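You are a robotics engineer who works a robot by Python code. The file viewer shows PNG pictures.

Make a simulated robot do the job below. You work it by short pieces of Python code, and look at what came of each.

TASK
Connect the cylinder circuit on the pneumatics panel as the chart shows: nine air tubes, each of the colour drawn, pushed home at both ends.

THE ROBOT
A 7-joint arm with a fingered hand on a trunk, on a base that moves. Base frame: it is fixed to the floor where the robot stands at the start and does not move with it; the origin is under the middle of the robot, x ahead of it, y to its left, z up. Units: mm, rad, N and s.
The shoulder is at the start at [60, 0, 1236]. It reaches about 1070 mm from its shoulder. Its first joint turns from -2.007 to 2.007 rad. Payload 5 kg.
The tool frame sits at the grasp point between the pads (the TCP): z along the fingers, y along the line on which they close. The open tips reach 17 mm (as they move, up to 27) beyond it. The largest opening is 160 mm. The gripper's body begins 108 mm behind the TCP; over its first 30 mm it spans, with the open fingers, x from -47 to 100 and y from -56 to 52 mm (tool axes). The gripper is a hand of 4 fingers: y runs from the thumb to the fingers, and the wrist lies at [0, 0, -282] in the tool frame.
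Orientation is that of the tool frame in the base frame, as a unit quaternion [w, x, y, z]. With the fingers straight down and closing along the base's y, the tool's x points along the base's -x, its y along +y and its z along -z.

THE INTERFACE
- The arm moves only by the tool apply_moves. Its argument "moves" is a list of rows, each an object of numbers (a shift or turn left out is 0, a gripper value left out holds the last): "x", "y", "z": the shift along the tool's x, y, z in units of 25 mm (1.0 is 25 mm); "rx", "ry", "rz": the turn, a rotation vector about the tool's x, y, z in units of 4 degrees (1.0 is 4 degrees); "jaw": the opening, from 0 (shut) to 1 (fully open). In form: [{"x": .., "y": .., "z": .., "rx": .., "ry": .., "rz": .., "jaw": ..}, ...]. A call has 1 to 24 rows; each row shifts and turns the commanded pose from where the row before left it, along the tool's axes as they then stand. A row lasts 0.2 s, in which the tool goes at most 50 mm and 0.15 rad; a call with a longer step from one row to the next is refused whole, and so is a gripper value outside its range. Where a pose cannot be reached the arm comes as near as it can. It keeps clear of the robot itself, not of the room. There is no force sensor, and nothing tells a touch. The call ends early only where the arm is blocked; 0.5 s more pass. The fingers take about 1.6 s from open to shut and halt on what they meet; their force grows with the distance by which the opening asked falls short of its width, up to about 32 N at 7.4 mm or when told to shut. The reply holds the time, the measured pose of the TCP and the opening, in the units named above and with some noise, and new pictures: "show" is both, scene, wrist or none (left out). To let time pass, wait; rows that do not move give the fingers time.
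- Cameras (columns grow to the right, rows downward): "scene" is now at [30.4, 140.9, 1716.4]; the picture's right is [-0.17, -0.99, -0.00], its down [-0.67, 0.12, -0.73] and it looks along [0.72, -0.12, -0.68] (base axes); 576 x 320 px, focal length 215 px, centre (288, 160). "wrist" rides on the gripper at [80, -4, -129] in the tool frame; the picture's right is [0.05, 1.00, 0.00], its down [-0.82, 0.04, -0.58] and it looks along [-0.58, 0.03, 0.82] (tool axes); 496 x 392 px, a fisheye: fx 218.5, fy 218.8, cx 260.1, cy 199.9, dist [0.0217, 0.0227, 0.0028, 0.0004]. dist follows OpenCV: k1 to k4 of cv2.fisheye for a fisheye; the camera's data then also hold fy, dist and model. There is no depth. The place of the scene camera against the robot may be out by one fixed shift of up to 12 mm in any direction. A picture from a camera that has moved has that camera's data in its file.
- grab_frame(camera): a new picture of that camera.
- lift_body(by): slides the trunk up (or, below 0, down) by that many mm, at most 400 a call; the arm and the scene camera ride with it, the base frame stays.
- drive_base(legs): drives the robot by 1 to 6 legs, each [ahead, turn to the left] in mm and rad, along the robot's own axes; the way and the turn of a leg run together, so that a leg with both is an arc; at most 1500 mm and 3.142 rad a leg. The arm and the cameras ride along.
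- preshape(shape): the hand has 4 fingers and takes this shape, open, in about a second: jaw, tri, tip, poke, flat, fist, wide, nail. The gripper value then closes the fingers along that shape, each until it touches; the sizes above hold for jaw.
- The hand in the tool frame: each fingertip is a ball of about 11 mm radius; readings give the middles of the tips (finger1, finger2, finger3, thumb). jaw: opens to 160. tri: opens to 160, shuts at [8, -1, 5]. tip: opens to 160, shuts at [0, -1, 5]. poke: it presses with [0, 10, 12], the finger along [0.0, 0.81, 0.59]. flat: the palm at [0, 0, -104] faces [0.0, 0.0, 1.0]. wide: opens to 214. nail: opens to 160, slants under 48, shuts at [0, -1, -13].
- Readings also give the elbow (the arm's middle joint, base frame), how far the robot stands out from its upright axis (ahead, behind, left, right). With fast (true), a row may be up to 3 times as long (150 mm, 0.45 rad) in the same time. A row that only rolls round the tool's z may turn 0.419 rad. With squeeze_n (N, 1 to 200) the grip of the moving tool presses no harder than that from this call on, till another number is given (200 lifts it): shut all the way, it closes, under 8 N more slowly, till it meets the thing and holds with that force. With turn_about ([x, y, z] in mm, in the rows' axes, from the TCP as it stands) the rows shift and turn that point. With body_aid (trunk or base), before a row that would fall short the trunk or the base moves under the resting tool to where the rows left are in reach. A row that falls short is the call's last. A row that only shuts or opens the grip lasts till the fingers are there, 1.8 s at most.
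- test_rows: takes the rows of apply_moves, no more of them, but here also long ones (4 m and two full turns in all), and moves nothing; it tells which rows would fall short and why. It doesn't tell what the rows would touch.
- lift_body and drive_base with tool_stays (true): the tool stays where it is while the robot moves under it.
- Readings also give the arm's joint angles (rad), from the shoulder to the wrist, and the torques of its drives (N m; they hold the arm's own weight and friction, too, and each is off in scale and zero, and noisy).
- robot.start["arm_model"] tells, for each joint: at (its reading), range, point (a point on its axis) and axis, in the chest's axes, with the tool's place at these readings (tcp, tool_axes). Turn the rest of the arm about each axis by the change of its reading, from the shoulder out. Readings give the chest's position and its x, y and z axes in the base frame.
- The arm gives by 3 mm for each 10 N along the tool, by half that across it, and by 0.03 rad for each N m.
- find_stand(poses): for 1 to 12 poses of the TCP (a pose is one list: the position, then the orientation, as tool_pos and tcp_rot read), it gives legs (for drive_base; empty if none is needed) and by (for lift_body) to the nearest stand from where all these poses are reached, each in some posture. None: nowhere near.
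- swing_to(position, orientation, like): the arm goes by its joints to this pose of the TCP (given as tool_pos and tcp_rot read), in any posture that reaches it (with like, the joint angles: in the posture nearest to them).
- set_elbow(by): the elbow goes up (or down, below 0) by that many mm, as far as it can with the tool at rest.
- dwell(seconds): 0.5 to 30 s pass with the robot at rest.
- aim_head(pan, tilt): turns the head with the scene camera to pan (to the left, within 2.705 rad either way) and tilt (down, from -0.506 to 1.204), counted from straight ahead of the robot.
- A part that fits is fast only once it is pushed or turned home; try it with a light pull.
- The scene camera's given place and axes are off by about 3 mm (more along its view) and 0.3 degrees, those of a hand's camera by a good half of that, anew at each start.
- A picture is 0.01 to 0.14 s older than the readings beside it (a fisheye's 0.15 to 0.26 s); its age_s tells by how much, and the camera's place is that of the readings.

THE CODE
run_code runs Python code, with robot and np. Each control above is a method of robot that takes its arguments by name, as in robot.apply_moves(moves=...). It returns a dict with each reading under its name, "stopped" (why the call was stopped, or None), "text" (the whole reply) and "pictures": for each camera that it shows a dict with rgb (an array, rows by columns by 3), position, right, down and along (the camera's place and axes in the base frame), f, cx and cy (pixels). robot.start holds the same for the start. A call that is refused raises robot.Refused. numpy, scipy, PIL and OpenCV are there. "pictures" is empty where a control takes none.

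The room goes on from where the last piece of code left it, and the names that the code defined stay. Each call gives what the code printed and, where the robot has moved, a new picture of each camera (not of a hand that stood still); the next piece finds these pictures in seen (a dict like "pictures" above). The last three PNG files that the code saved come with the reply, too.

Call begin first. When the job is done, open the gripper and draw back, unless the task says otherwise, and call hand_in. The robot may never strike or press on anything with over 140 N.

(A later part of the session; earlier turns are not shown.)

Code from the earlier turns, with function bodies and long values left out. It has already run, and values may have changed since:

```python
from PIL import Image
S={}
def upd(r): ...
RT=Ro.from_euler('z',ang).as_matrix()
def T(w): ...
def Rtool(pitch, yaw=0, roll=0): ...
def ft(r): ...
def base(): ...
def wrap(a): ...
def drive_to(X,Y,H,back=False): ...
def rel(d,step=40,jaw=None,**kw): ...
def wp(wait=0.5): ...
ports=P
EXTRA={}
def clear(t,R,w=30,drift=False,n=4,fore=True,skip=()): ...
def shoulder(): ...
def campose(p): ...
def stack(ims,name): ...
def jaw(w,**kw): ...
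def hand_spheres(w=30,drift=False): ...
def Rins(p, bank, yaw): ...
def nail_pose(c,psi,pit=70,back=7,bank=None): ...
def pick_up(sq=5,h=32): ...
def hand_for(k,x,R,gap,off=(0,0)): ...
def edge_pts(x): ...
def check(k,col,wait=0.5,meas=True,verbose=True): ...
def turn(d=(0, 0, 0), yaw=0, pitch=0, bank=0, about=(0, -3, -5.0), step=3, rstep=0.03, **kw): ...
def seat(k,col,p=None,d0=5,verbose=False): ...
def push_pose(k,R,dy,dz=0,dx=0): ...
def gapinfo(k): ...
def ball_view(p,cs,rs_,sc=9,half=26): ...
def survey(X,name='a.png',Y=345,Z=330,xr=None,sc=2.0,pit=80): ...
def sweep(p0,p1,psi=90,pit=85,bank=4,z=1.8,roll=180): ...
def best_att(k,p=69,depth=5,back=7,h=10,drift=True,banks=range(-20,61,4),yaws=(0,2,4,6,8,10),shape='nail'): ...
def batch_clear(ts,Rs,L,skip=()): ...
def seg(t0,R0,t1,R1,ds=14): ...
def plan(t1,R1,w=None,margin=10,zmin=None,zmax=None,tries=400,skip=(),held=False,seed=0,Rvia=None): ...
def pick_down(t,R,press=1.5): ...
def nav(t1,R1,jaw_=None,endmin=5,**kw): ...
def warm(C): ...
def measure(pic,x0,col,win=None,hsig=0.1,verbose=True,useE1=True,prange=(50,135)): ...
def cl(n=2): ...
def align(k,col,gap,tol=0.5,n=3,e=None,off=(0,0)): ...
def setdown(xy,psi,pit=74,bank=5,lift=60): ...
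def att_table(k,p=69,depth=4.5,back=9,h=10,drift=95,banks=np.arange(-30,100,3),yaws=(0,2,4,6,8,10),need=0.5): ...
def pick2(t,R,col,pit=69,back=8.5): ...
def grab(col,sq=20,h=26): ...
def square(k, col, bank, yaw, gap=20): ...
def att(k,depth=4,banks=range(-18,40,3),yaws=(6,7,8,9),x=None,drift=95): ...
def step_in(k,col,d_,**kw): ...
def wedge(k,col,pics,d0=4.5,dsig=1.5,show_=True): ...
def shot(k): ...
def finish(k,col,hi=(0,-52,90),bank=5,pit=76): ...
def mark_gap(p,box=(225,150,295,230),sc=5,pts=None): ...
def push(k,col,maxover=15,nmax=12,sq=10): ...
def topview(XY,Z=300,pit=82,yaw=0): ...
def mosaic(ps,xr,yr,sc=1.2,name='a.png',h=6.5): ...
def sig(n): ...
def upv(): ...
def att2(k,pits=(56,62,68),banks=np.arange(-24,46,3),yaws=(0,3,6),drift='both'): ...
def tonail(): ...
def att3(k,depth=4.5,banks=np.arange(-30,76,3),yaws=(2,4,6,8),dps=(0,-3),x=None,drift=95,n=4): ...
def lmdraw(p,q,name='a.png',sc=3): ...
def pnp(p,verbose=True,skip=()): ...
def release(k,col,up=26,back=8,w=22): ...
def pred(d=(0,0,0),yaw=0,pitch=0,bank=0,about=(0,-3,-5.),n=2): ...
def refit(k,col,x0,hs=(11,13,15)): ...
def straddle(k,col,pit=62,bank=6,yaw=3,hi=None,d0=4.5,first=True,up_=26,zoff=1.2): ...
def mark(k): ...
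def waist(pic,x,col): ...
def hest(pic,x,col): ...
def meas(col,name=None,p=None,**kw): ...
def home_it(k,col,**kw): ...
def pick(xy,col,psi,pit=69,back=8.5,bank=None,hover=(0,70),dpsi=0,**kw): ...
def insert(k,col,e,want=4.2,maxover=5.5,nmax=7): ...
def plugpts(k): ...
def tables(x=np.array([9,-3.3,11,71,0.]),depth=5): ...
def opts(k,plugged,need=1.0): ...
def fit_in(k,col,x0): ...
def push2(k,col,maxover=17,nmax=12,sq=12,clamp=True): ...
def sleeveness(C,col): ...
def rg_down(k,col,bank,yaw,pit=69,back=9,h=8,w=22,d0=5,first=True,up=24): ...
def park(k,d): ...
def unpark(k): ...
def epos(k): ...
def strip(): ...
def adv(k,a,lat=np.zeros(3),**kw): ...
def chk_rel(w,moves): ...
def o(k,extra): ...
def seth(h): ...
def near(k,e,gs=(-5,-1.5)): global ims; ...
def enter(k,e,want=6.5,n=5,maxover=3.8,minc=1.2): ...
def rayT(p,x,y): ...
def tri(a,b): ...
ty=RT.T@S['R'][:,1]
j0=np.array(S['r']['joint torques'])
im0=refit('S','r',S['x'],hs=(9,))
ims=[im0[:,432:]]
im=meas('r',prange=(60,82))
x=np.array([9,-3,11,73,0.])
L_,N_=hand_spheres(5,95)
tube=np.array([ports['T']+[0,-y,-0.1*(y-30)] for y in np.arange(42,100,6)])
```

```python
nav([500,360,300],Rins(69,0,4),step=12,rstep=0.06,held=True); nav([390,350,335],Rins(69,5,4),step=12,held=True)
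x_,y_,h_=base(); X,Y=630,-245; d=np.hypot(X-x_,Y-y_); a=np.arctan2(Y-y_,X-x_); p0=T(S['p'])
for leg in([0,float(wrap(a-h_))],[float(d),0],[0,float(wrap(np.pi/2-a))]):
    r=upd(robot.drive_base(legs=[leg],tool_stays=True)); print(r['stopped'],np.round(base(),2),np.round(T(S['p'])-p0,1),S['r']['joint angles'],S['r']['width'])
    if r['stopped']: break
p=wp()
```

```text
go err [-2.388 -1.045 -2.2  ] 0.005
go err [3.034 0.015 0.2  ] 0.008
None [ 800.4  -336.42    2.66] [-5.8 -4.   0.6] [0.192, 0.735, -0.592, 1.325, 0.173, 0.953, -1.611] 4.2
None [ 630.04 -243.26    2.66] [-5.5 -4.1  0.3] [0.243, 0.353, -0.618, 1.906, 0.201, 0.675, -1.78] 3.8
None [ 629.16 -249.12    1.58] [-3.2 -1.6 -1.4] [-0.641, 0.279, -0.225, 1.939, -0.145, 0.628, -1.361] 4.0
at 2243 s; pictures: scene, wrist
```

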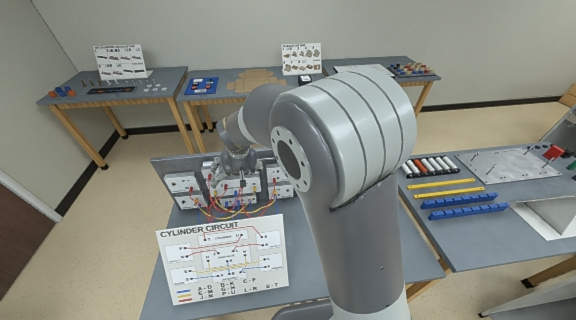

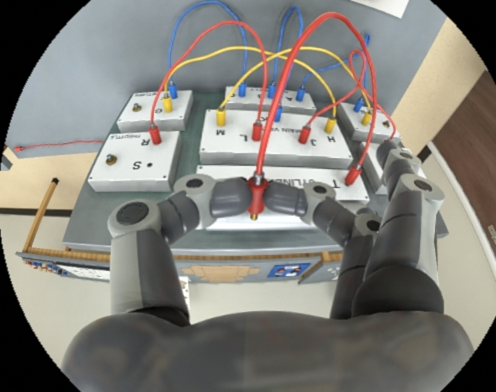

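```python
nav([260,362,350],Rins(69,0,4),step=12,held=True); p1=wp()
nav([145,365,325],Rins(69,-3,8),step=12,held=True); nav([140,368,255],Rins(69,-3,9),step=10,held=True); p2=wp()
Image.fromarray(np.hstack([p1['rgb'][::-1,::-1],p2['rgb'][::-1,::-1]])).resize((1488,588)).save('a.png'); print(ft(S['r']),S['r']['joint angles'])
im=meas('r',prange=(58,88)); Image.fromarray(im).save('b.png')
att3('P',depth=6.5,banks=np.arange(-12,8,2),yaws=(7,8,9,10),dps=(0,))
```

```text
go err [-1.93  -2.503 -0.3  ] 0.003
(2251.3, 3.9, [[30, 96, 5], [0, 14, -12], [-30, 95, 5], [0, -16, -14]]) [-0.941, 0.822, -0.216, 1.269, -0.391, 0.951, -1.087]
waist 7.1 h 10.0 width 3.9
plug in hand [ 7.2 -2.  10.  78.8 -3.1] res [ 0.4 -2.1 -0.7  0.9] w 6.8 22.1
P dp 0 yaw 7 [(-6, -2.2), (-8, -2.2), (-4, -2.3), (-10, -2.3)] [(-2.2, 'f3', 'thrL'), (12.3, 'th', 'cyl')]
P dp 0 yaw 8 [(-6, -0.9), (-8, -0.9), (-4, -0.9), (-10, -0.9)] [(-0.9, 'f3', 'thrL'), (11.0, 'th', 'cyl')]
P dp 0 yaw 9 [(-6, 0.6), (-8, 0.6), (-4, 0.5), (-2, 0.5)] [(0.6, 'f3', 'thrL'), (9.8, 'th', 'cyl')]
P dp 0 yaw 10 [(-6, 2.0), (-8, 2.0), (-4, 2.0), (-2, 2.0)] [(2.0, 'f3', 'thrL'), (8.5, 'th', 'cyl')]
at 2252 s; pictures: scene, wrist, a.png, b.png
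```

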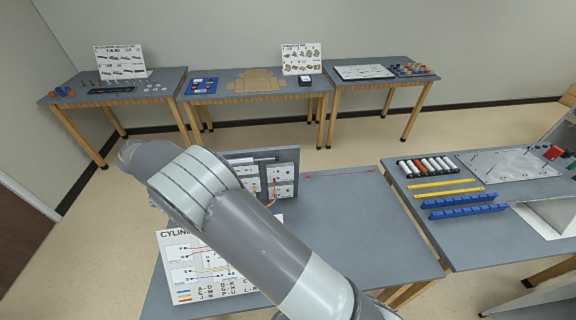

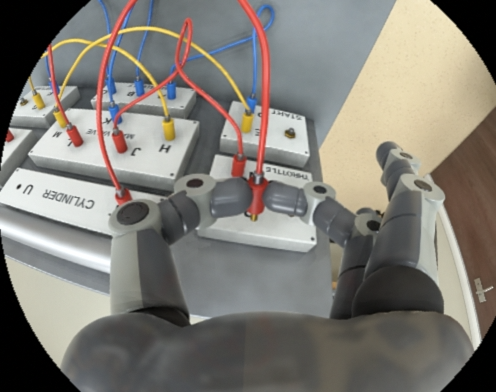

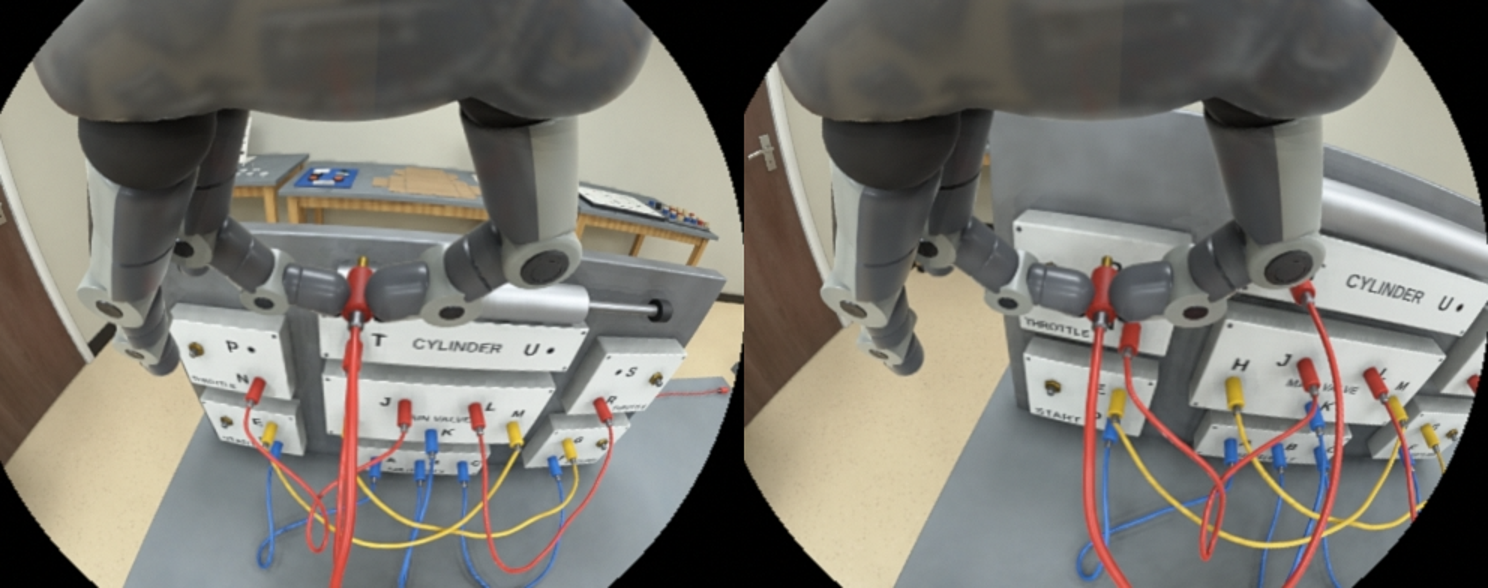

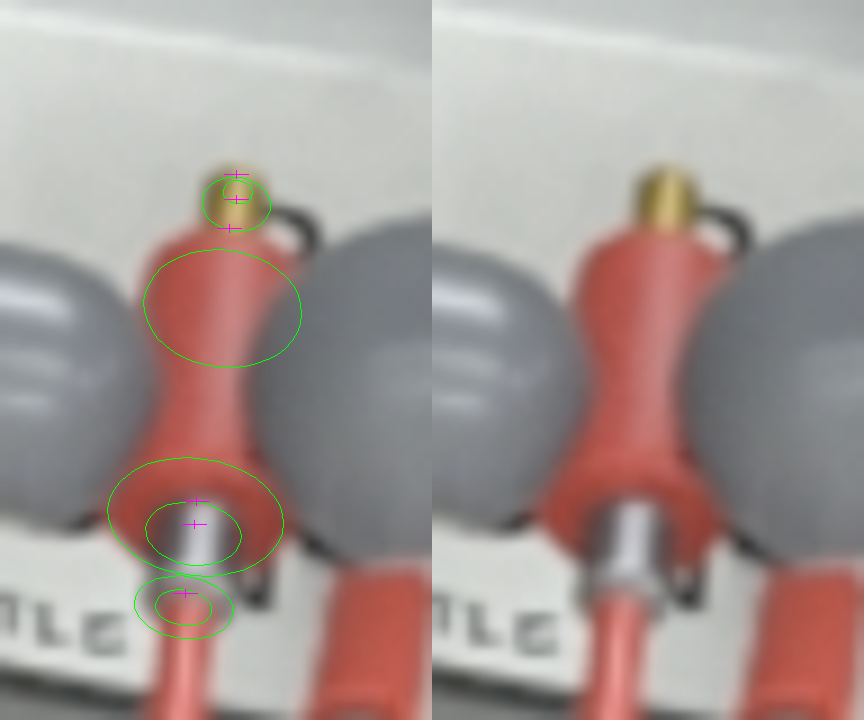

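```python
seth(11.3); S['x'][3]-=1.0
e,ax=square('P','r',-5,9.3+S['x'][4],gap=26); e,ax=align('P','r',16,e=e); im0=S['im'][:,:432]; print(hest(S['pic'],S['x'],'r'),S['r']['joint angles'],S['nlm'],S['bias'])
for d in(16,20,22,24): print(d,pred([0,d,0],n=3))
e=near('P',e); stack([im0]+ims,'a.png')
```

```text
tip-port [ -1.52 -25.63   0.04] axis yaw,up [6.5 1.6] (3.9, [[30, 96, 5], [0, 14, -12], [-30, 95, 5], [0, -16, -14]]) [-4.22, -33.42, -2.26, -12.75, 0.12, -0.57, -0.07]
  tip-port [  0.4  -15.88  -0.54] axis yaw,up [6.3 1.6] (3.9, [[30, 96, 5], [0, 14, -12], [-30, 95, 5], [0, -16, -14]]) [-4.75, -33.92, -2.06, -12.57, 0.22, -0.69, -0.05]
  tip-port [  0.06 -15.95   0.52] axis yaw,up [6.2 1.7] (3.9, [[30, 96, 5], [0, 14, -12], [-30, 95, 5], [0, -16, -14]]) [-4.69, -33.04, -2.32, -12.07, 0.17, -0.66, -0.1]
  tip-port [ -0.19 -15.77   0.12] axis yaw,up [6.3 1.8] (3.9, [[30, 96, 5], [0, 14, -12], [-30, 95, 5], [0, -16, -14]]) [-4.53, -32.75, -2.51, -12.82, 0.02, -0.65, -0.06]
x [ 8.2 -1.9 11.3 79.9 -3. ] [(23.3, 'f3', 'thrL'), (24.1, 'th', 'plugT')]
waist 7.0 h 10.1 width 3.9
10.106666666666666 [-0.831, 0.946, -0.162, 1.059, -0.391, 1.201, -1.292] 5 [-0.659  1.318  0.272]
16 [(8.1, 'f3', 'thrL'), (16.8, 'f3', 'k2n'), (17.1, 'f3', 'k2')]
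20 [(4.5, 'f3', 'thrL'), (13.9, 'th', 'cyl'), (14.7, 'th', 'thrL')]
22 [(2.6, 'f3', 'thrL'), (11.9, 'th', 'cyl'), (13.0, 'th', 'thrL')]
24 [(0.6, 'f3', 'thrL'), (9.9, 'th', 'cyl'), (11.3, 'th', 'thrL')]
[ 0.3 -5.  -0.4]
[-0.1 -0.8  0.3]
at 2261 s; pictures: scene, wrist, a.png
```

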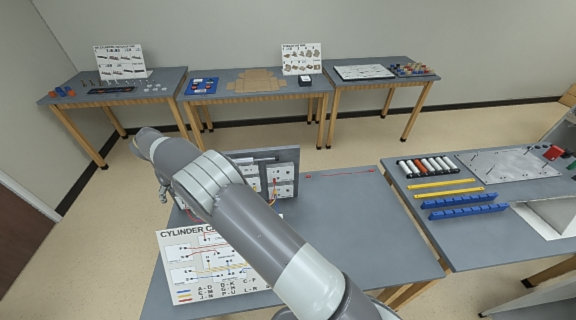

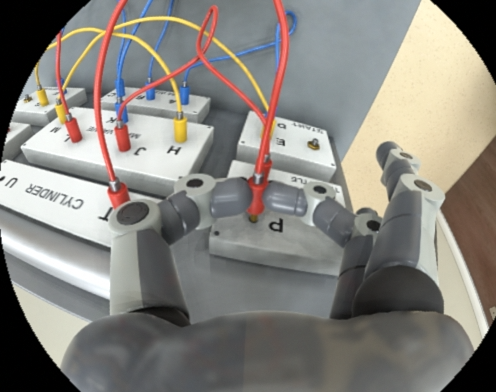

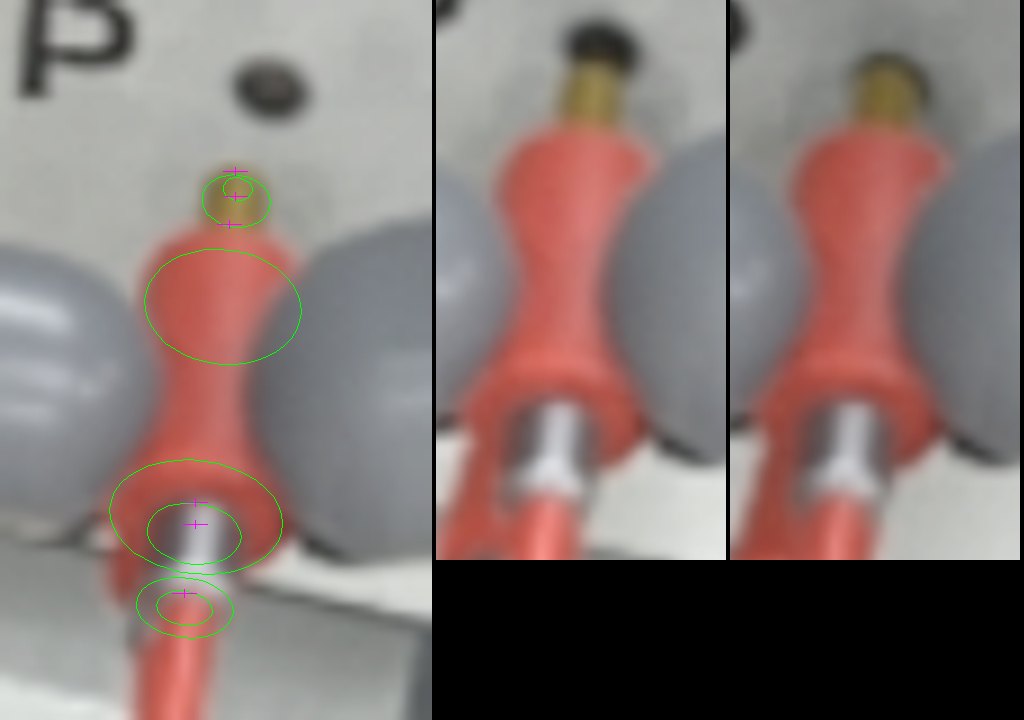

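```python
u=upv(); ty=RT.T@S['R'][:,1]; ty[1]=0; ims=[]; e=adv('P',1.7,0.6*(0.1*u-e)*[1,0,1])
for i in range(5):
    e=adv('P',1.7,0.4*(-e)*[1,0,1]*(e[1]<2.5)+ty*0.4*(e[1]>=2.5))
    if S['over']>3.8 or e[1]>5.8 or (e[1]<2.2 and S['over']>1.8) or cl(1)[0][0]<1.8: break
stack(ims,'a.png')
```

```text
[-0.1  0.1  0.2] ov 0.8 j6 0.0 w 3.9 (8.2, 'f3', 'thrL')
[ 0.4  1.7 -0.2] ov 1.0 j6 0.1 w 3.9 (6.5, 'f3', 'thrL')
[-0.   2.3  0. ] ov 2.1 j6 -0.6 w 3.9 (6.1, 'f3', 'thrL')
[-0.2  3.  -0.6] ov 3.0 j6 -1.2 w 3.9 (5.5, 'f3', 'thrL')
[-0.3  4.8 -0.6] ov 3.0 j6 -1.2 w 3.9 (3.9, 'f3', 'thrL')
[-0.6  6.1 -1. ] ov 3.4 j6 -1.8 w 3.5 (2.6, 'f3', 'thrL')
at 2268 s; pictures: scene, wrist, a.png
```

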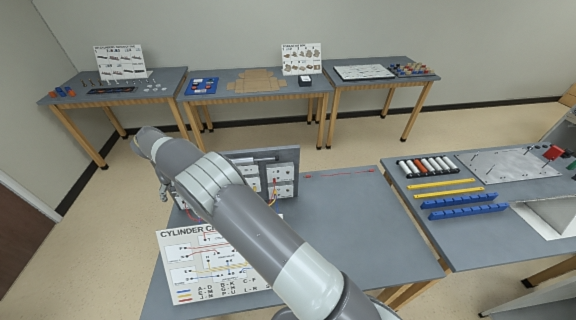

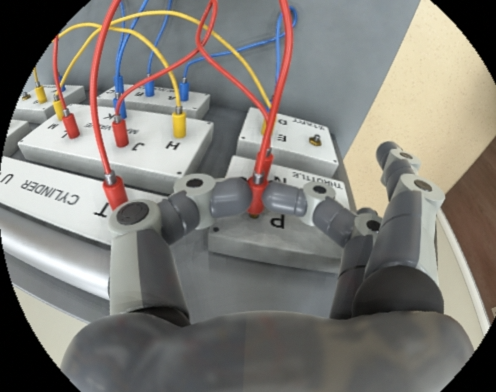

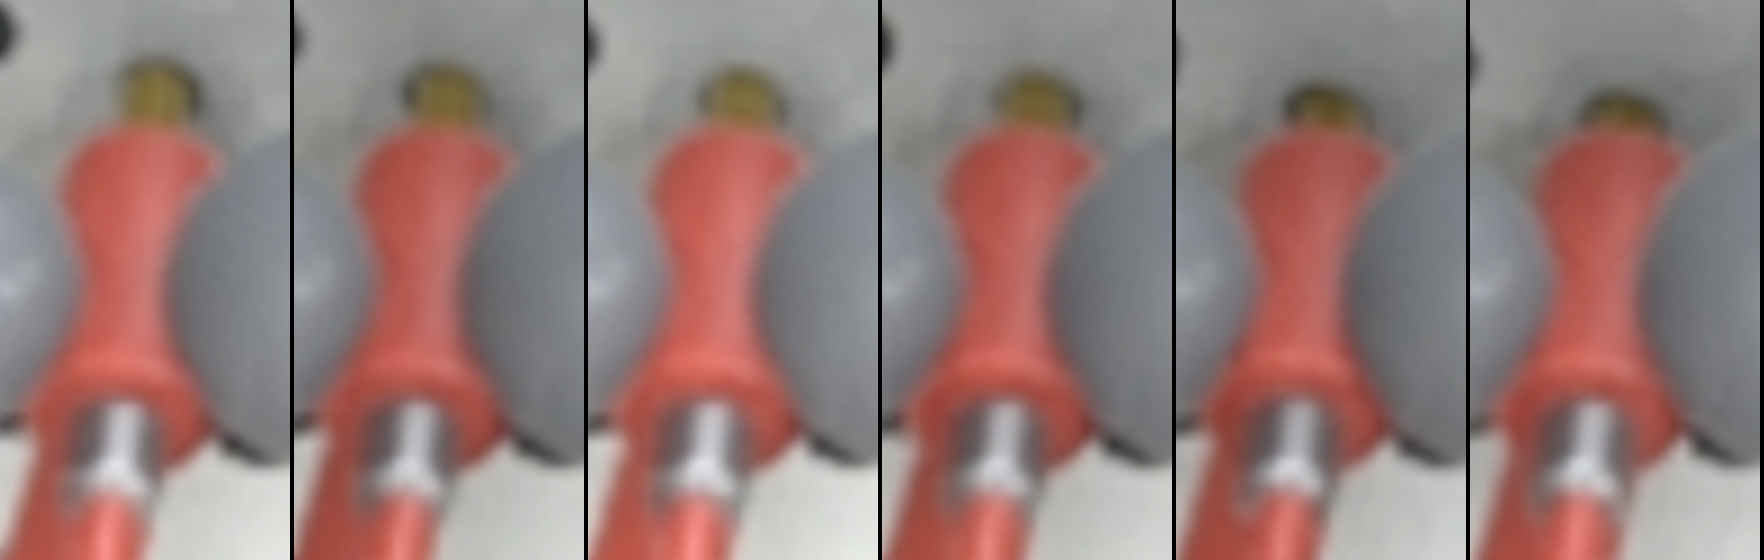

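```python
ims=[]; e=adv('P',1.3,ty*0.4)
turn([0,-min(S['over'],4)*0.6,0],step=2); e=epos('P'); print(np.round(e,1),cl()); S['over']=0
cp,cR=campose(S['qq']); cs=[clear(cp,cR,12,dr,n=1,fore=False)[0] for dr in(102,110,118)]+[clear(cp+s*(u*26+[0,-8,0]),cR,16,False,n=1,fore=False)[0] for s in(0,0.3,0.6,1)]; print(cs)
assert min(c[0] for c in cs)>-0.5
ims+=release('P','r',w=16); stack(ims,'a.png'); att2('P',pits=(62,),yaws=(3,6,8),banks=np.arange(-24,60,3))
```

```text
[-0.9  7.6 -0.8] ov 3.1 j6 -1.9 w 3.5 (1.1, 'f3', 'thrL')
[-0.8  7.6 -0.7] [(1.2, 'f3', 'thrL'), (10.8, 'th', 'cyl')]
[(4.4, 'f3', 'thrL'), (8.5, 'f3', 'thrL'), (10.3, 'th', 'cyl'), (9.8, 'th', 'cyl'), (12.6, 'th', 'cyl'), (15.5, 'th', 'cyl'), (19.9, 'th', 'cyl')]
wedge P d,dx,dz [ 6.7  2.5 -2.5] misfit 0.13
P pit 62 yaw 3 [(51, 16.3), (54, 15.9), (48, 15.6), (57, 15.2), (45, 13.8)]
P pit 62 yaw 6 [(54, 15.7), (57, 15.0), (51, 14.3), (48, 13.2), (45, 11.8)]
P pit 62 yaw 8 [(54, 15.0), (57, 14.9), (51, 13.0), (48, 11.7), (45, 10.5)]
at 2274 s; pictures: scene, wrist, a.png
```

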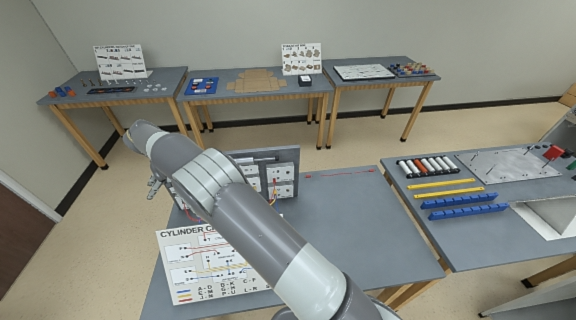

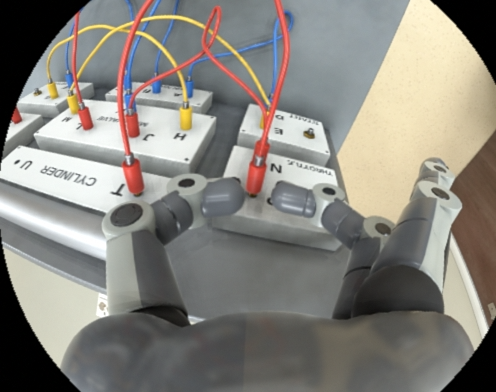

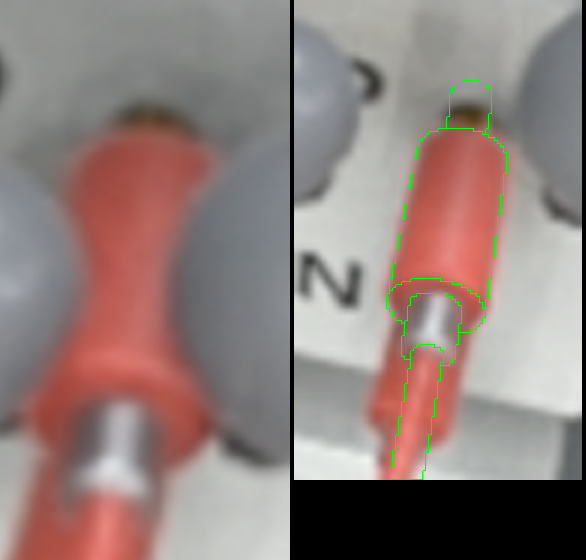

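```python
EXTRA['tubeT']=(tube,2.5)
att2('P',pits=(62,),yaws=(3,6,8),banks=np.arange(-27,3,3)); att2('P',pits=(62,),yaws=(3,6,8),banks=np.arange(3,40,3))
```

```text
P pit 62 yaw 3 [(-9, 1.8), (-6, 1.7), (-12, 1.7), (-3, 1.5), (-15, 1.4)]
P pit 62 yaw 6 [(-9, 6.5), (-6, 6.5), (-12, 6.5), (-3, 6.3), (-15, 6.2)]
P pit 62 yaw 8 [(-9, 9.8), (-6, 9.7), (-12, 9.7), (-3, 9.6), (-15, 9.5)]
P pit 62 yaw 3 [(15, 5.6), (12, 2.9), (18, 2.9), (21, 0.9), (3, 0.6)]
P pit 62 yaw 6 [(12, 7.2), (3, 5.6), (9, 5.4), (6, 5.1), (15, 4.2)]
P pit 62 yaw 8 [(3, 8.9), (9, 8.7), (6, 8.5), (12, 6.9), (15, 3.7)]
at 2274 s; pictures: none, as the robot has not moved
```

```python
turn(upv()*20+[-8,-15,0],step=8)
ims=straddle('P','r',pit=63,bank=-14,yaw=6,d0=6.5); stack(ims,'a.png')
```

```text
wedge P d,dx,dz [ 6.6  2.2 -2.3] misfit 0.14
wedge P d,dx,dz [ 6.6  2.3 -1.5] misfit 0.02
gap [  3.3 -44.   -1. ] want [  2.8 -43.4  -0.7] [(28.3, 'thtip', 'thrL'), (29.7, 'f2tip', 'ferN')]
at 2284 s; pictures: scene, wrist, a.png
```

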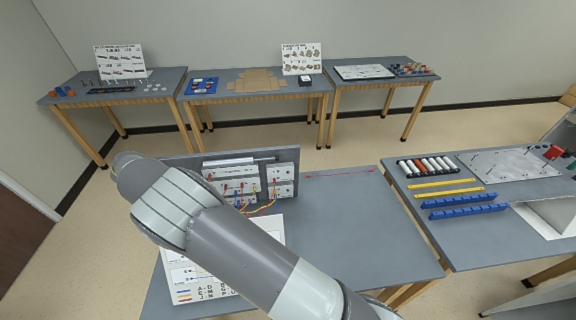

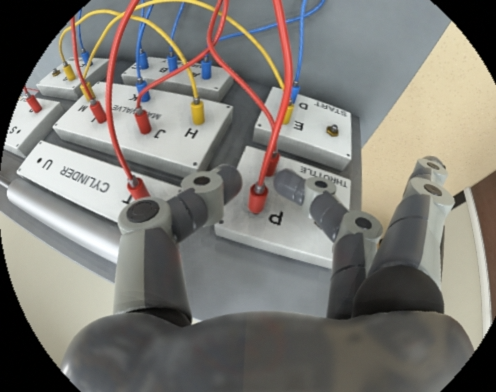

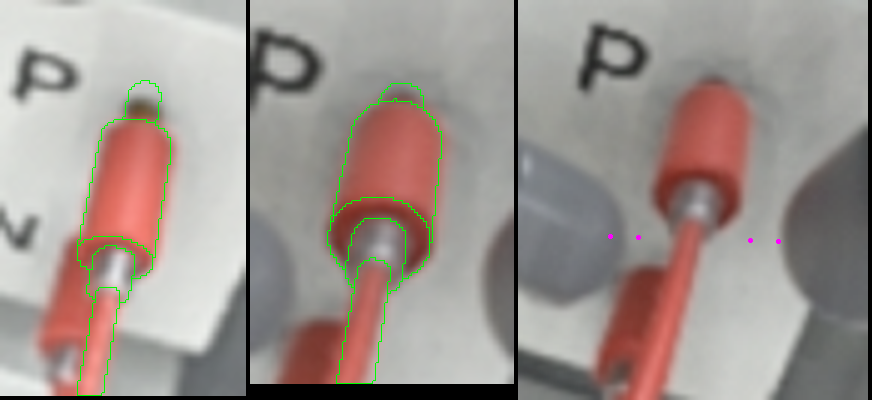

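```python
turn([-0.4,0.5,0.4],step=2); shot('P'); print(np.round(gapinfo('P'),1)); home=home_it('P','r',bank=-12,hi=(-15,-52,90))
```

```text
[  2.9 -43.2  -0.7]
clamp w 2.8 [  2.9 -43.2  -0.6]
(1.0,-41.9,-0.3) ov2 w2.5 j-1.0 | (-0.5,-40.4,-0.2) ov3 w3.1 j-1.8 | (-0.1,-39.7,-0.4) ov5 w3.2 j-2.4 | (-0.4,-38.6,0.5) ov7 w3.4 j-3.4 | (0.2,-34.4,0.1) ov6 w3.4 j-3.0 | (-0.3,-34.0,-0.9) ov9 w3.4 j-4.4 | (-0.2,-33.7,-0.9) ov12 w3.8 j-5.4 (6.9, 'f3', 'thrL')
home
wedge P d,dx,dz [13.5  0.4 -0.2] misfit 0.21
seat P depth 13.3 [13.3 14.  12.2] view 55
['A', 'B', 'C', 'D', 'E', 'F', 'G', 'H', 'J', 'K', 'L', 'M', 'N', 'P', 'R', 'T']
at 2303 s; pictures: scene, wrist, b.png
```

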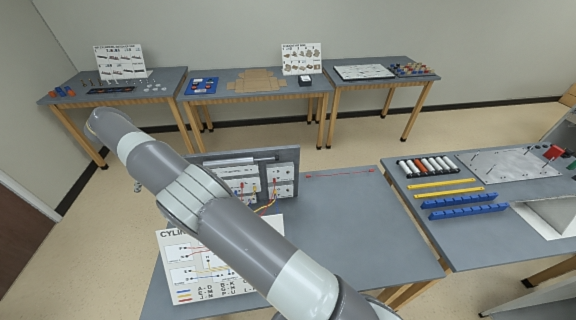

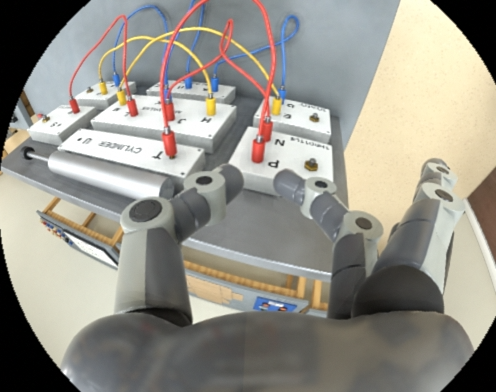

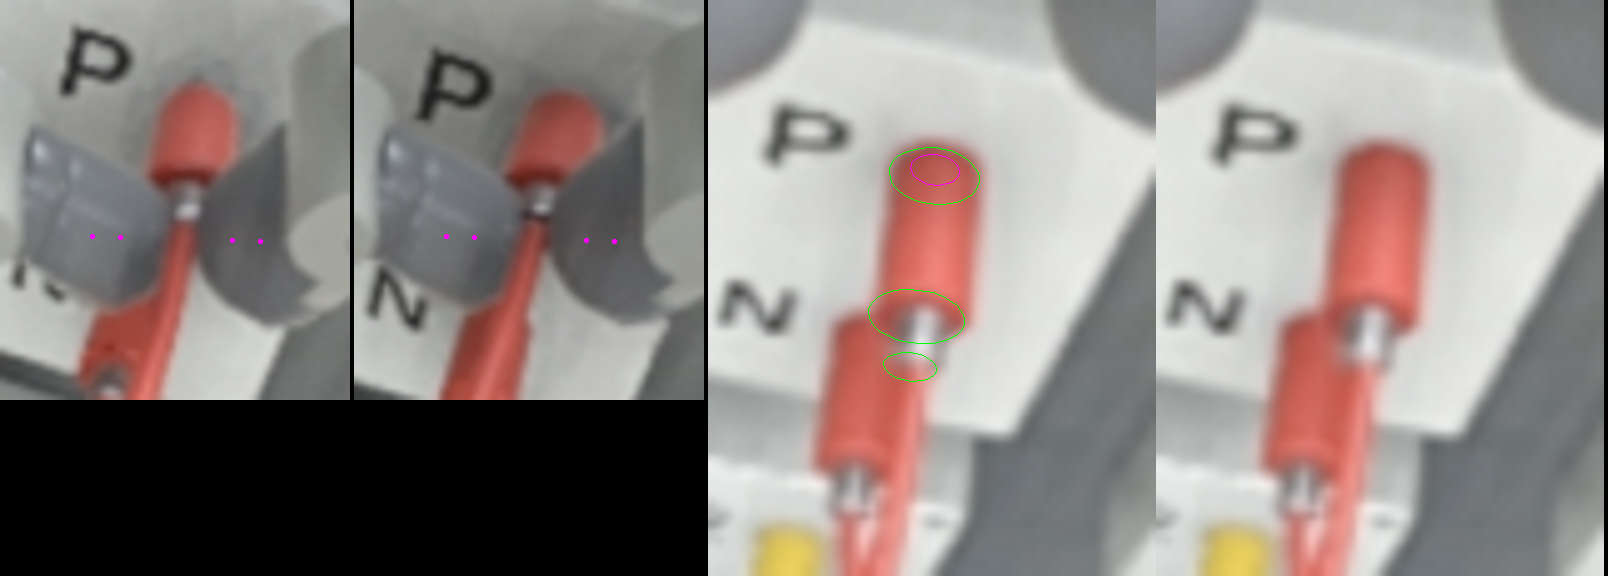

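```python
nav([250,340,380],Rtool(78,0,180),step=25); nav([560,320,400],Rtool(80,0,180),step=30); tonail()
r=drive_to(805,-208,np.pi/2); print(r['stopped'],T(S['p']),shoulder(),S['r']['joint angles'])
nav([900,400,300],Rtool(75,-40,180)); p=topview((1050,520),170,pit=70,yaw=-80); mosaic([p],(900,1200),(450,660),sc=2.5); print(S['r']['joint angles'])
t,R=nail_pose((1100,584),0,66,10); print([clear(t+[0,0,z],R,24,False,n=1,skip=('table',)) for z in(0,30,70)],np.linalg.norm(t+RT.T@R@[0,0,-282]-shoulder()))
```

```text
base [ 809.23 -211.12    1.58]
None [739.265 360.162 401.8  ] [ 806.006 -146.737  437.4  ] [-0.452, 0.148, -0.335, 1.878, -0.276, 1.115, -1.761]
[-0.136, 1.009, -0.614, 1.312, 0.023, 0.925, -0.784]
[[(52.5, 'f3', 'next')], [(56.2, 'th', 'next')], [(59.6, 'th', 'next')]] 752.3148729170935
at 2324 s; pictures: scene, wrist, a.png
```

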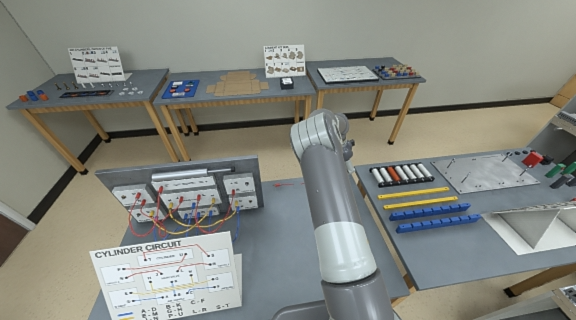

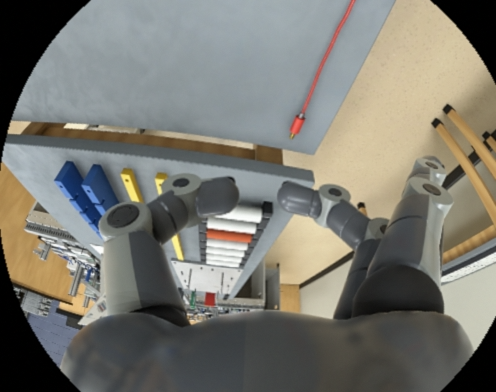

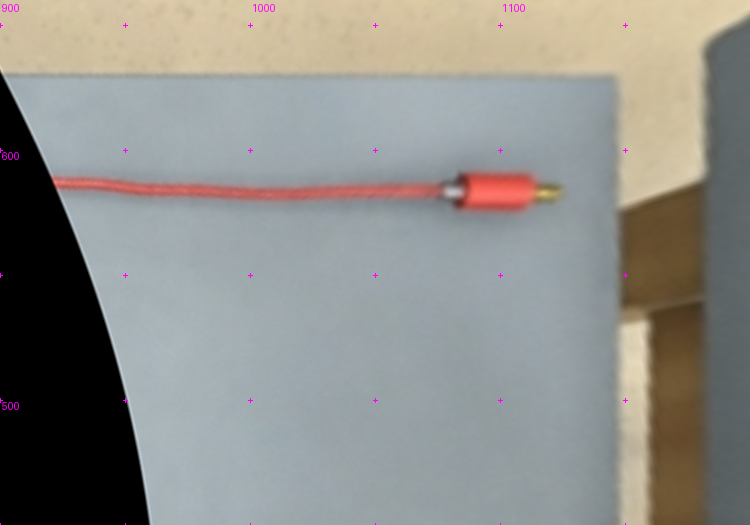

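```python
pick((1099,584),'r',0,pit=66,back=10); Image.fromarray(S['im']).save('b.png'); print(S['r']['joint angles'])
```

```text
plug [1099.4  584.5] -0.5 30.0 13.9
clear [(53.8, 'f3', 'next'), (58.5, 'f2', 'next')]
down [-0.5  0.1  1. ] [-0.2  0.1  1.3] [-5.25, -32.14, -6.17, -7.43, 0.3, -0.85, 0.0]
plug in hand [ 9.4 -2.9  9.  65.3 -0.4] res [ 0.3 -1.1 -0.8  0.9] w 7.2 21.6
[0.005, 1.508, -0.649, 0.754, 0.059, 0.956, -0.447]
at 2331 s; pictures: scene, wrist, a.png, b.png
```

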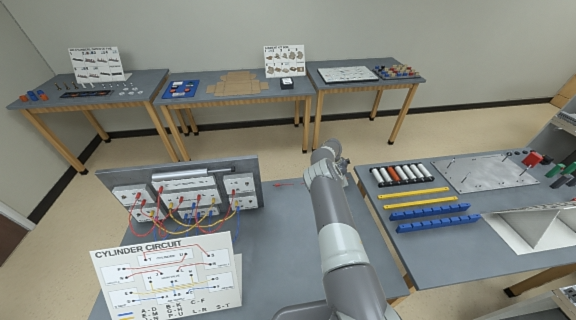

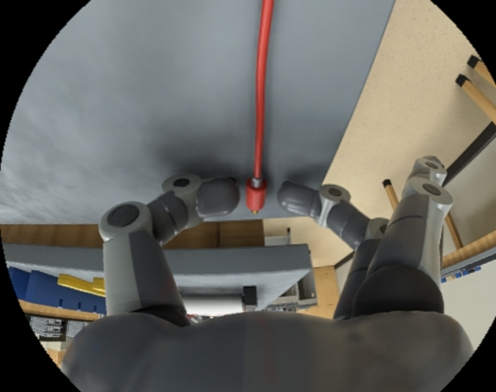

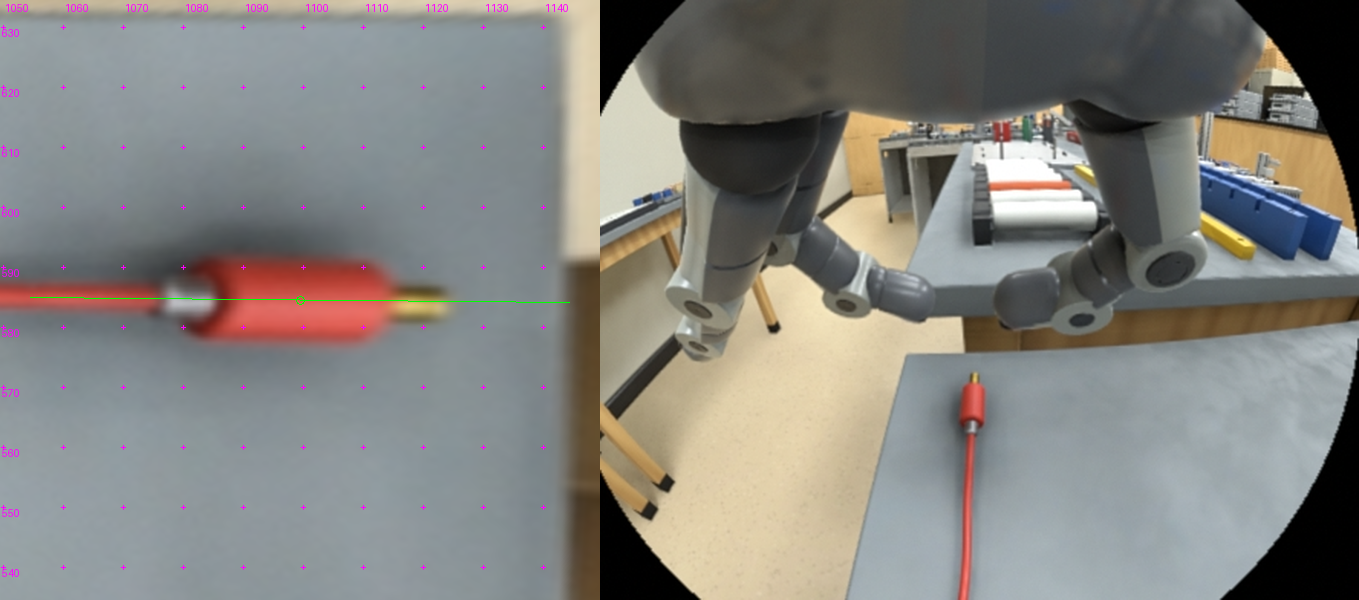

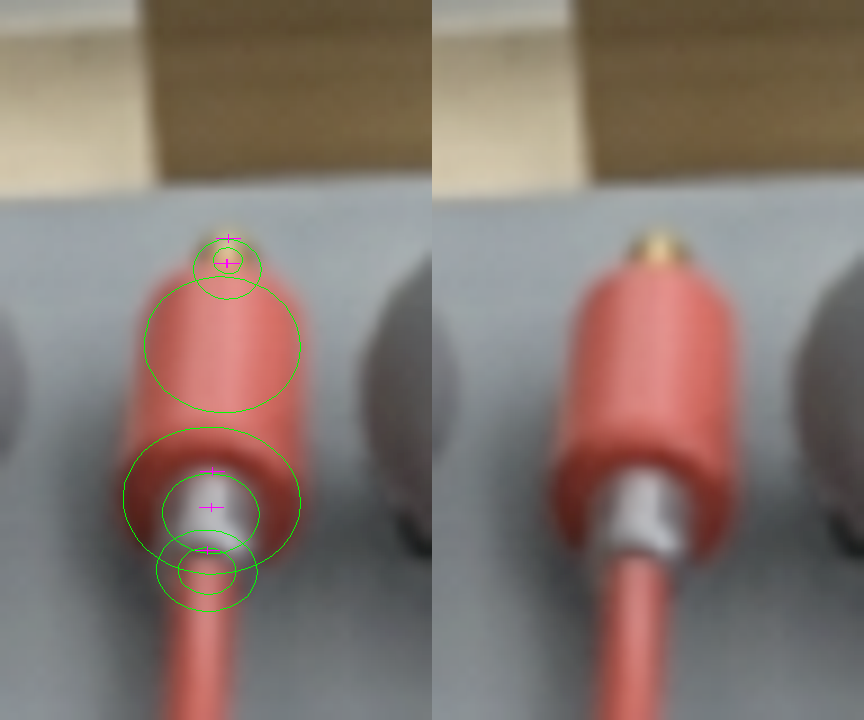

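```python
rel([-0.7,0,-0.7],step=2); q=pick_up(h=40); S['drift']=True; jaw(0,squeeze_n=24); q=wp(1.2); print(ft(S['r'])); S['x']=np.array([10,-3,10,66,0.]); S['h']=10.
nav([1090,520,120],Rtool(66,-90,180),step=12,held=True); p1=wp()
nav([1065,310,170],Rtool(66,-85,180),step=15,held=True); p2=wp()
upd(robot.drive_base(legs=[[-120,0]])); print(np.round(base(),2),T(S['p']))
nav([1040,130,180],Rtool(66,-75,180),step=15,held=True); p=wp(); print(ft(S['r']),S['r']['joint angles'])
Image.fromarray(np.hstack([p1['rgb'][::-1,::-1],p2['rgb'][::-1,::-1]])).resize((1488,588)).save('a.png'); mosaic([p],(650,1150),(50,550),sc=1.2,name='b.png')
```

```text
(2332.7, 8.2, [[30, 118, -9], [0, 12, -11], [-29, 120, -11], [0, -17, -15]])
(2335.9, 6.2, [[29, 114, -6], [0, 12, -11], [-30, 109, -3], [0, -18, -14]])
(2337.8, 5.3, [[30, 96, 5], [0, 12, -11], [-30, 96, 5], [0, -18, -14]])
[ 802.8  -331.46    1.58] [1064.843  190.487  168.9  ]
(2348.0, 4.8, [[30, 96, 5], [0, 12, -11], [-30, 96, 5], [0, -17, -14]]) [-0.386, 0.546, -0.787, 2.304, 0.026, 0.243, -0.684]
at 2348 s; pictures: scene, wrist, a.png, b.png
```

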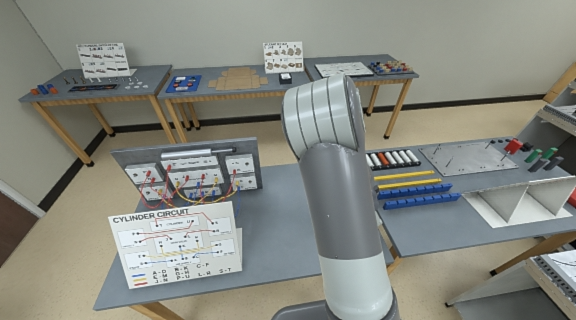

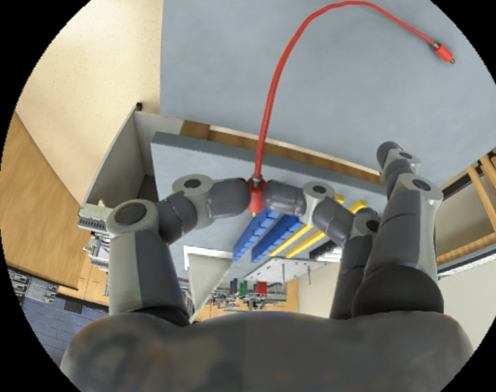

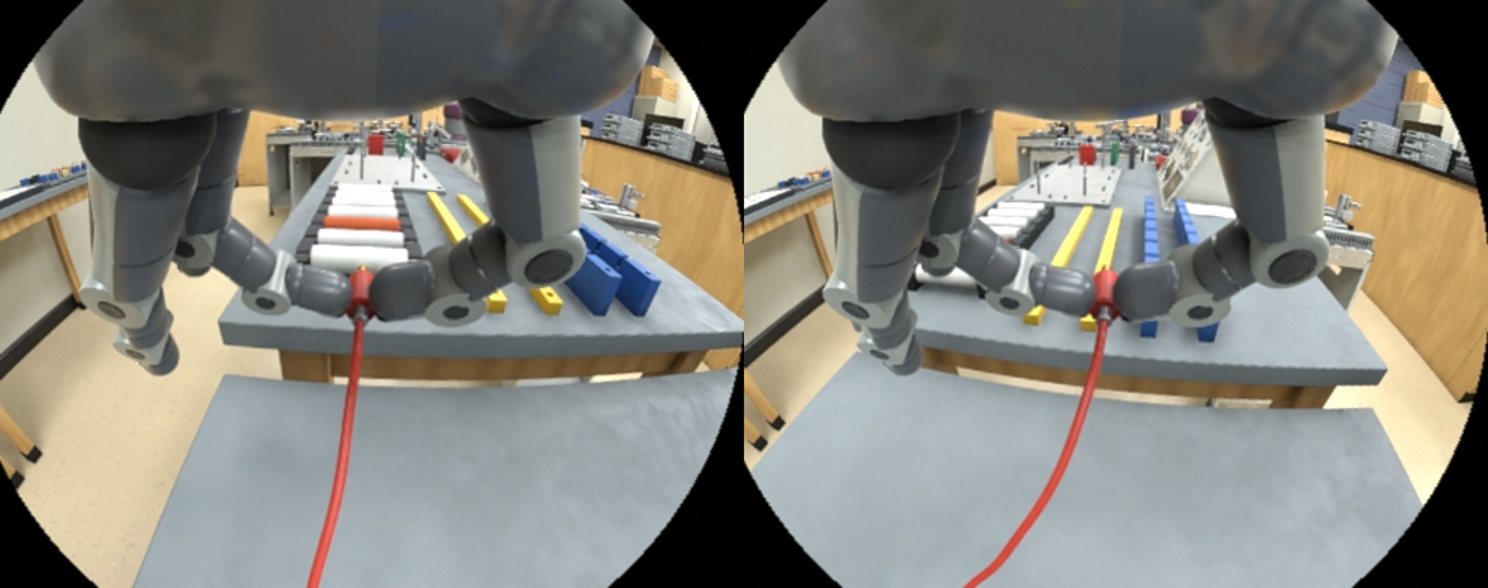

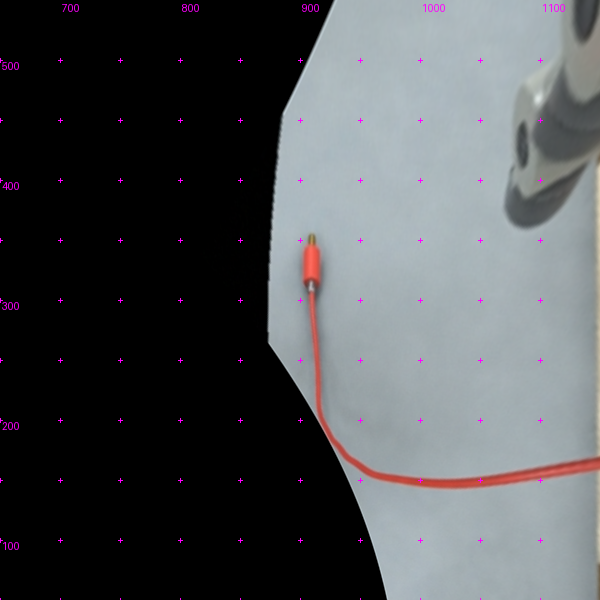

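```python
nav([930,150,270],Rtool(64,-50,180),step=15,rstep=0.08,held=True); p1=wp()
nav([750,215,270],Rtool(64,-15,180),step=15,rstep=0.08,held=True); p2=wp()
nav([600,365,248],Rins(68,-8,5),step=12,held=True); p3=wp()
Image.fromarray(np.hstack([p_['rgb'][::-1,::-1] for p_ in(p1,p2,p3)])).save('a.png'); print(ft(S['r']),S['r']['joint angles'])
im=meas('r',prange=(58,82)); Image.fromarray(im).save('b.png')
```

```text
(2359.6, 4.2, [[30, 96, 5], [0, 12, -11], [-30, 96, 5], [0, -17, -14]]) [-0.7, 0.637, -0.387, 1.676, -0.187, 0.637, -1.412]
waist 7.7 h 9.6 width 4.2
plug in hand [ 9.1 -3.4  9.6 70.3 -0. ] res [ 0.4 -2.7 -1.2  1.3] w 6.1 20.4
at 2360 s; pictures: scene, wrist, a.png, b.png
```

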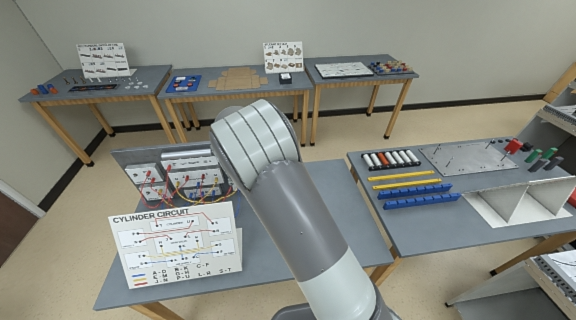

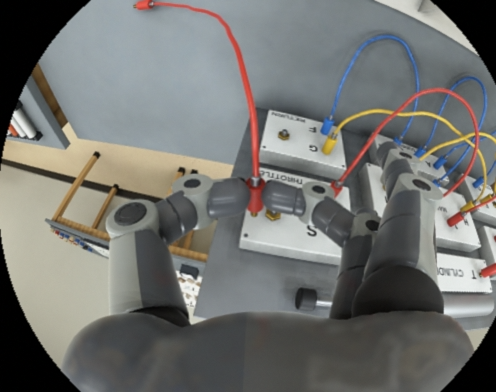

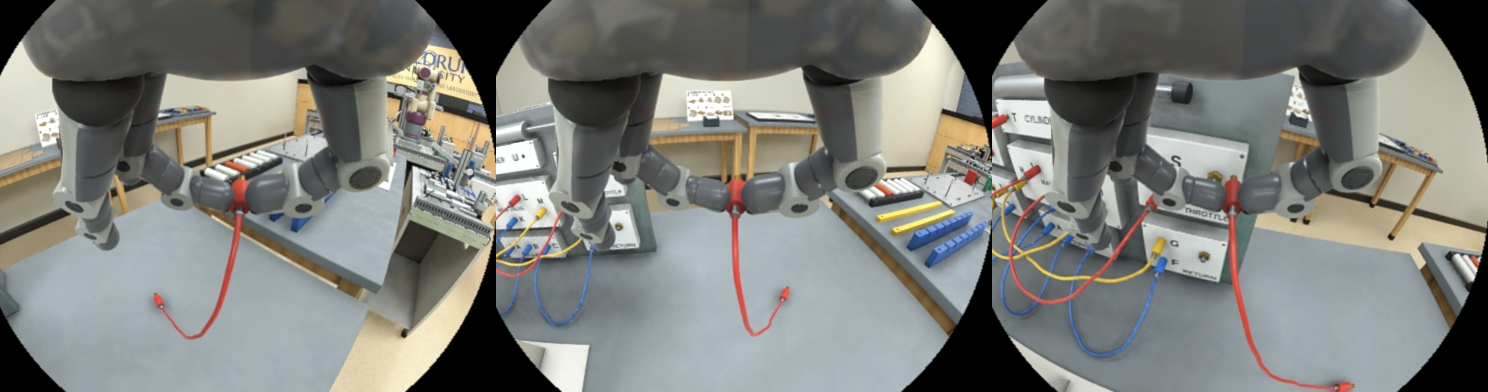

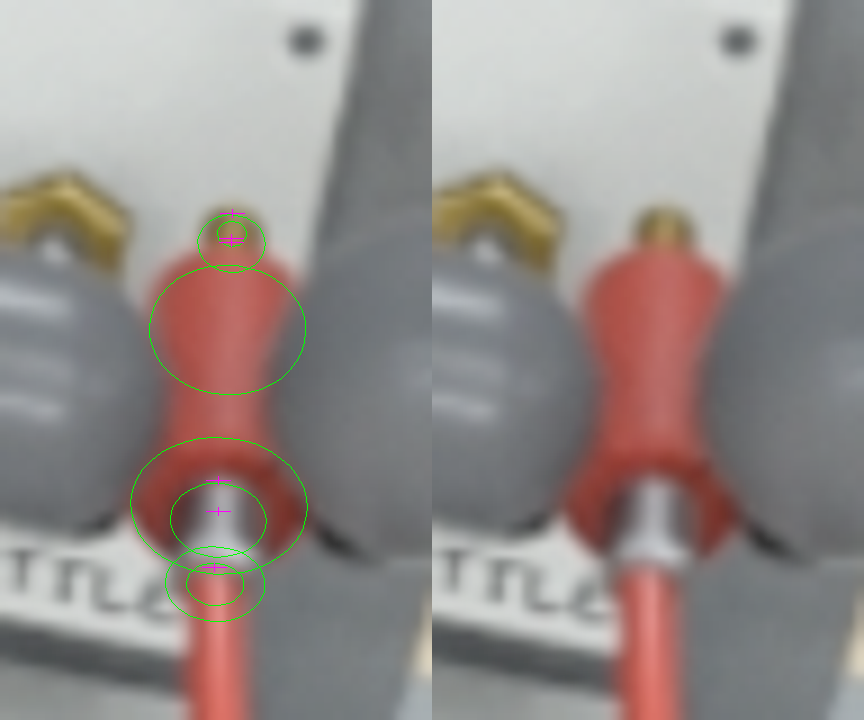

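```python
seth(11.1); e,ax=square('S','r',-10.5,7.7+S['x'][4],gap=26); e,ax=align('S','r',16,e=e); im0=S['im'][:,:432]; print(hest(S['pic'],S['x'],'r'),S['r']['joint angles'],S['nlm'])
for d in(16,20,22,23.5): print(d,pred([0,d,0],n=3))
e=near('S',e); stack([im0]+ims,'a.png')
```

```text
tip-port [  1.37 -23.01   0.07] axis yaw,up [ 7.1 -0.6] (4.2, [[30, 96, 5], [0, 12, -11], [-30, 96, 5], [0, -17, -14]]) [-4.14, -29.23, -5.27, -11.83, 0.09, -0.75, -0.07]
  tip-port [ -0.5  -15.36   0.66] axis yaw,up [ 7.2 -0.6] (4.2, [[30, 96, 5], [0, 12, -11], [-30, 96, 5], [0, -17, -14]]) [-4.3, -30.89, -4.35, -11.11, 0.04, -0.79, 0.04]
  tip-port [  0.11 -16.25  -0.57] axis yaw,up [ 7.2 -0.6] (4.2, [[30, 96, 5], [0, 12, -11], [-30, 96, 5], [0, -17, -14]]) [-4.75, -29.21, -4.49, -11.87, -0.03, -0.78, -0.13]
  tip-port [ -0.16 -16.23   0.17] axis yaw,up [ 7.3 -0.6] (4.2, [[30, 96, 5], [0, 12, -11], [-30, 96, 5], [0, -17, -14]]) [-4.83, -29.39, -4.37, -12.18, 0.05, -0.88, -0.02]
x [10.6 -3.3 11.1 71.4 -0.3] [(22.6, 'f3', 'main'), (24.3, 'f3', 'cyl')]
waist 7.4 h 10.0 width 4.2
9.973333333333331 [-0.763, 0.827, -0.387, 1.37, -0.234, 0.881, -1.433] 7
16 [(7.8, 'f3', 'main'), (8.4, 'f3', 'cyl'), (19.2, 'th', 'thrR')]
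20 [(4.4, 'f3', 'cyl'), (4.5, 'f3', 'main'), (15.2, 'th', 'thrR')]
22 [(2.4, 'f3', 'cyl'), (2.9, 'f3', 'main'), (13.2, 'th', 'thrR')]
23.5 [(0.9, 'f3', 'cyl'), (1.8, 'f3', 'main'), (11.7, 'th', 'thrR')]
[-0.  -4.7 -0.3]
[ 0.6 -1.7 -0.2]
[-0.7 -1.5 -0.5]
[ 0.1 -1.5  0.3]
at 2373 s; pictures: scene, wrist, a.png
```

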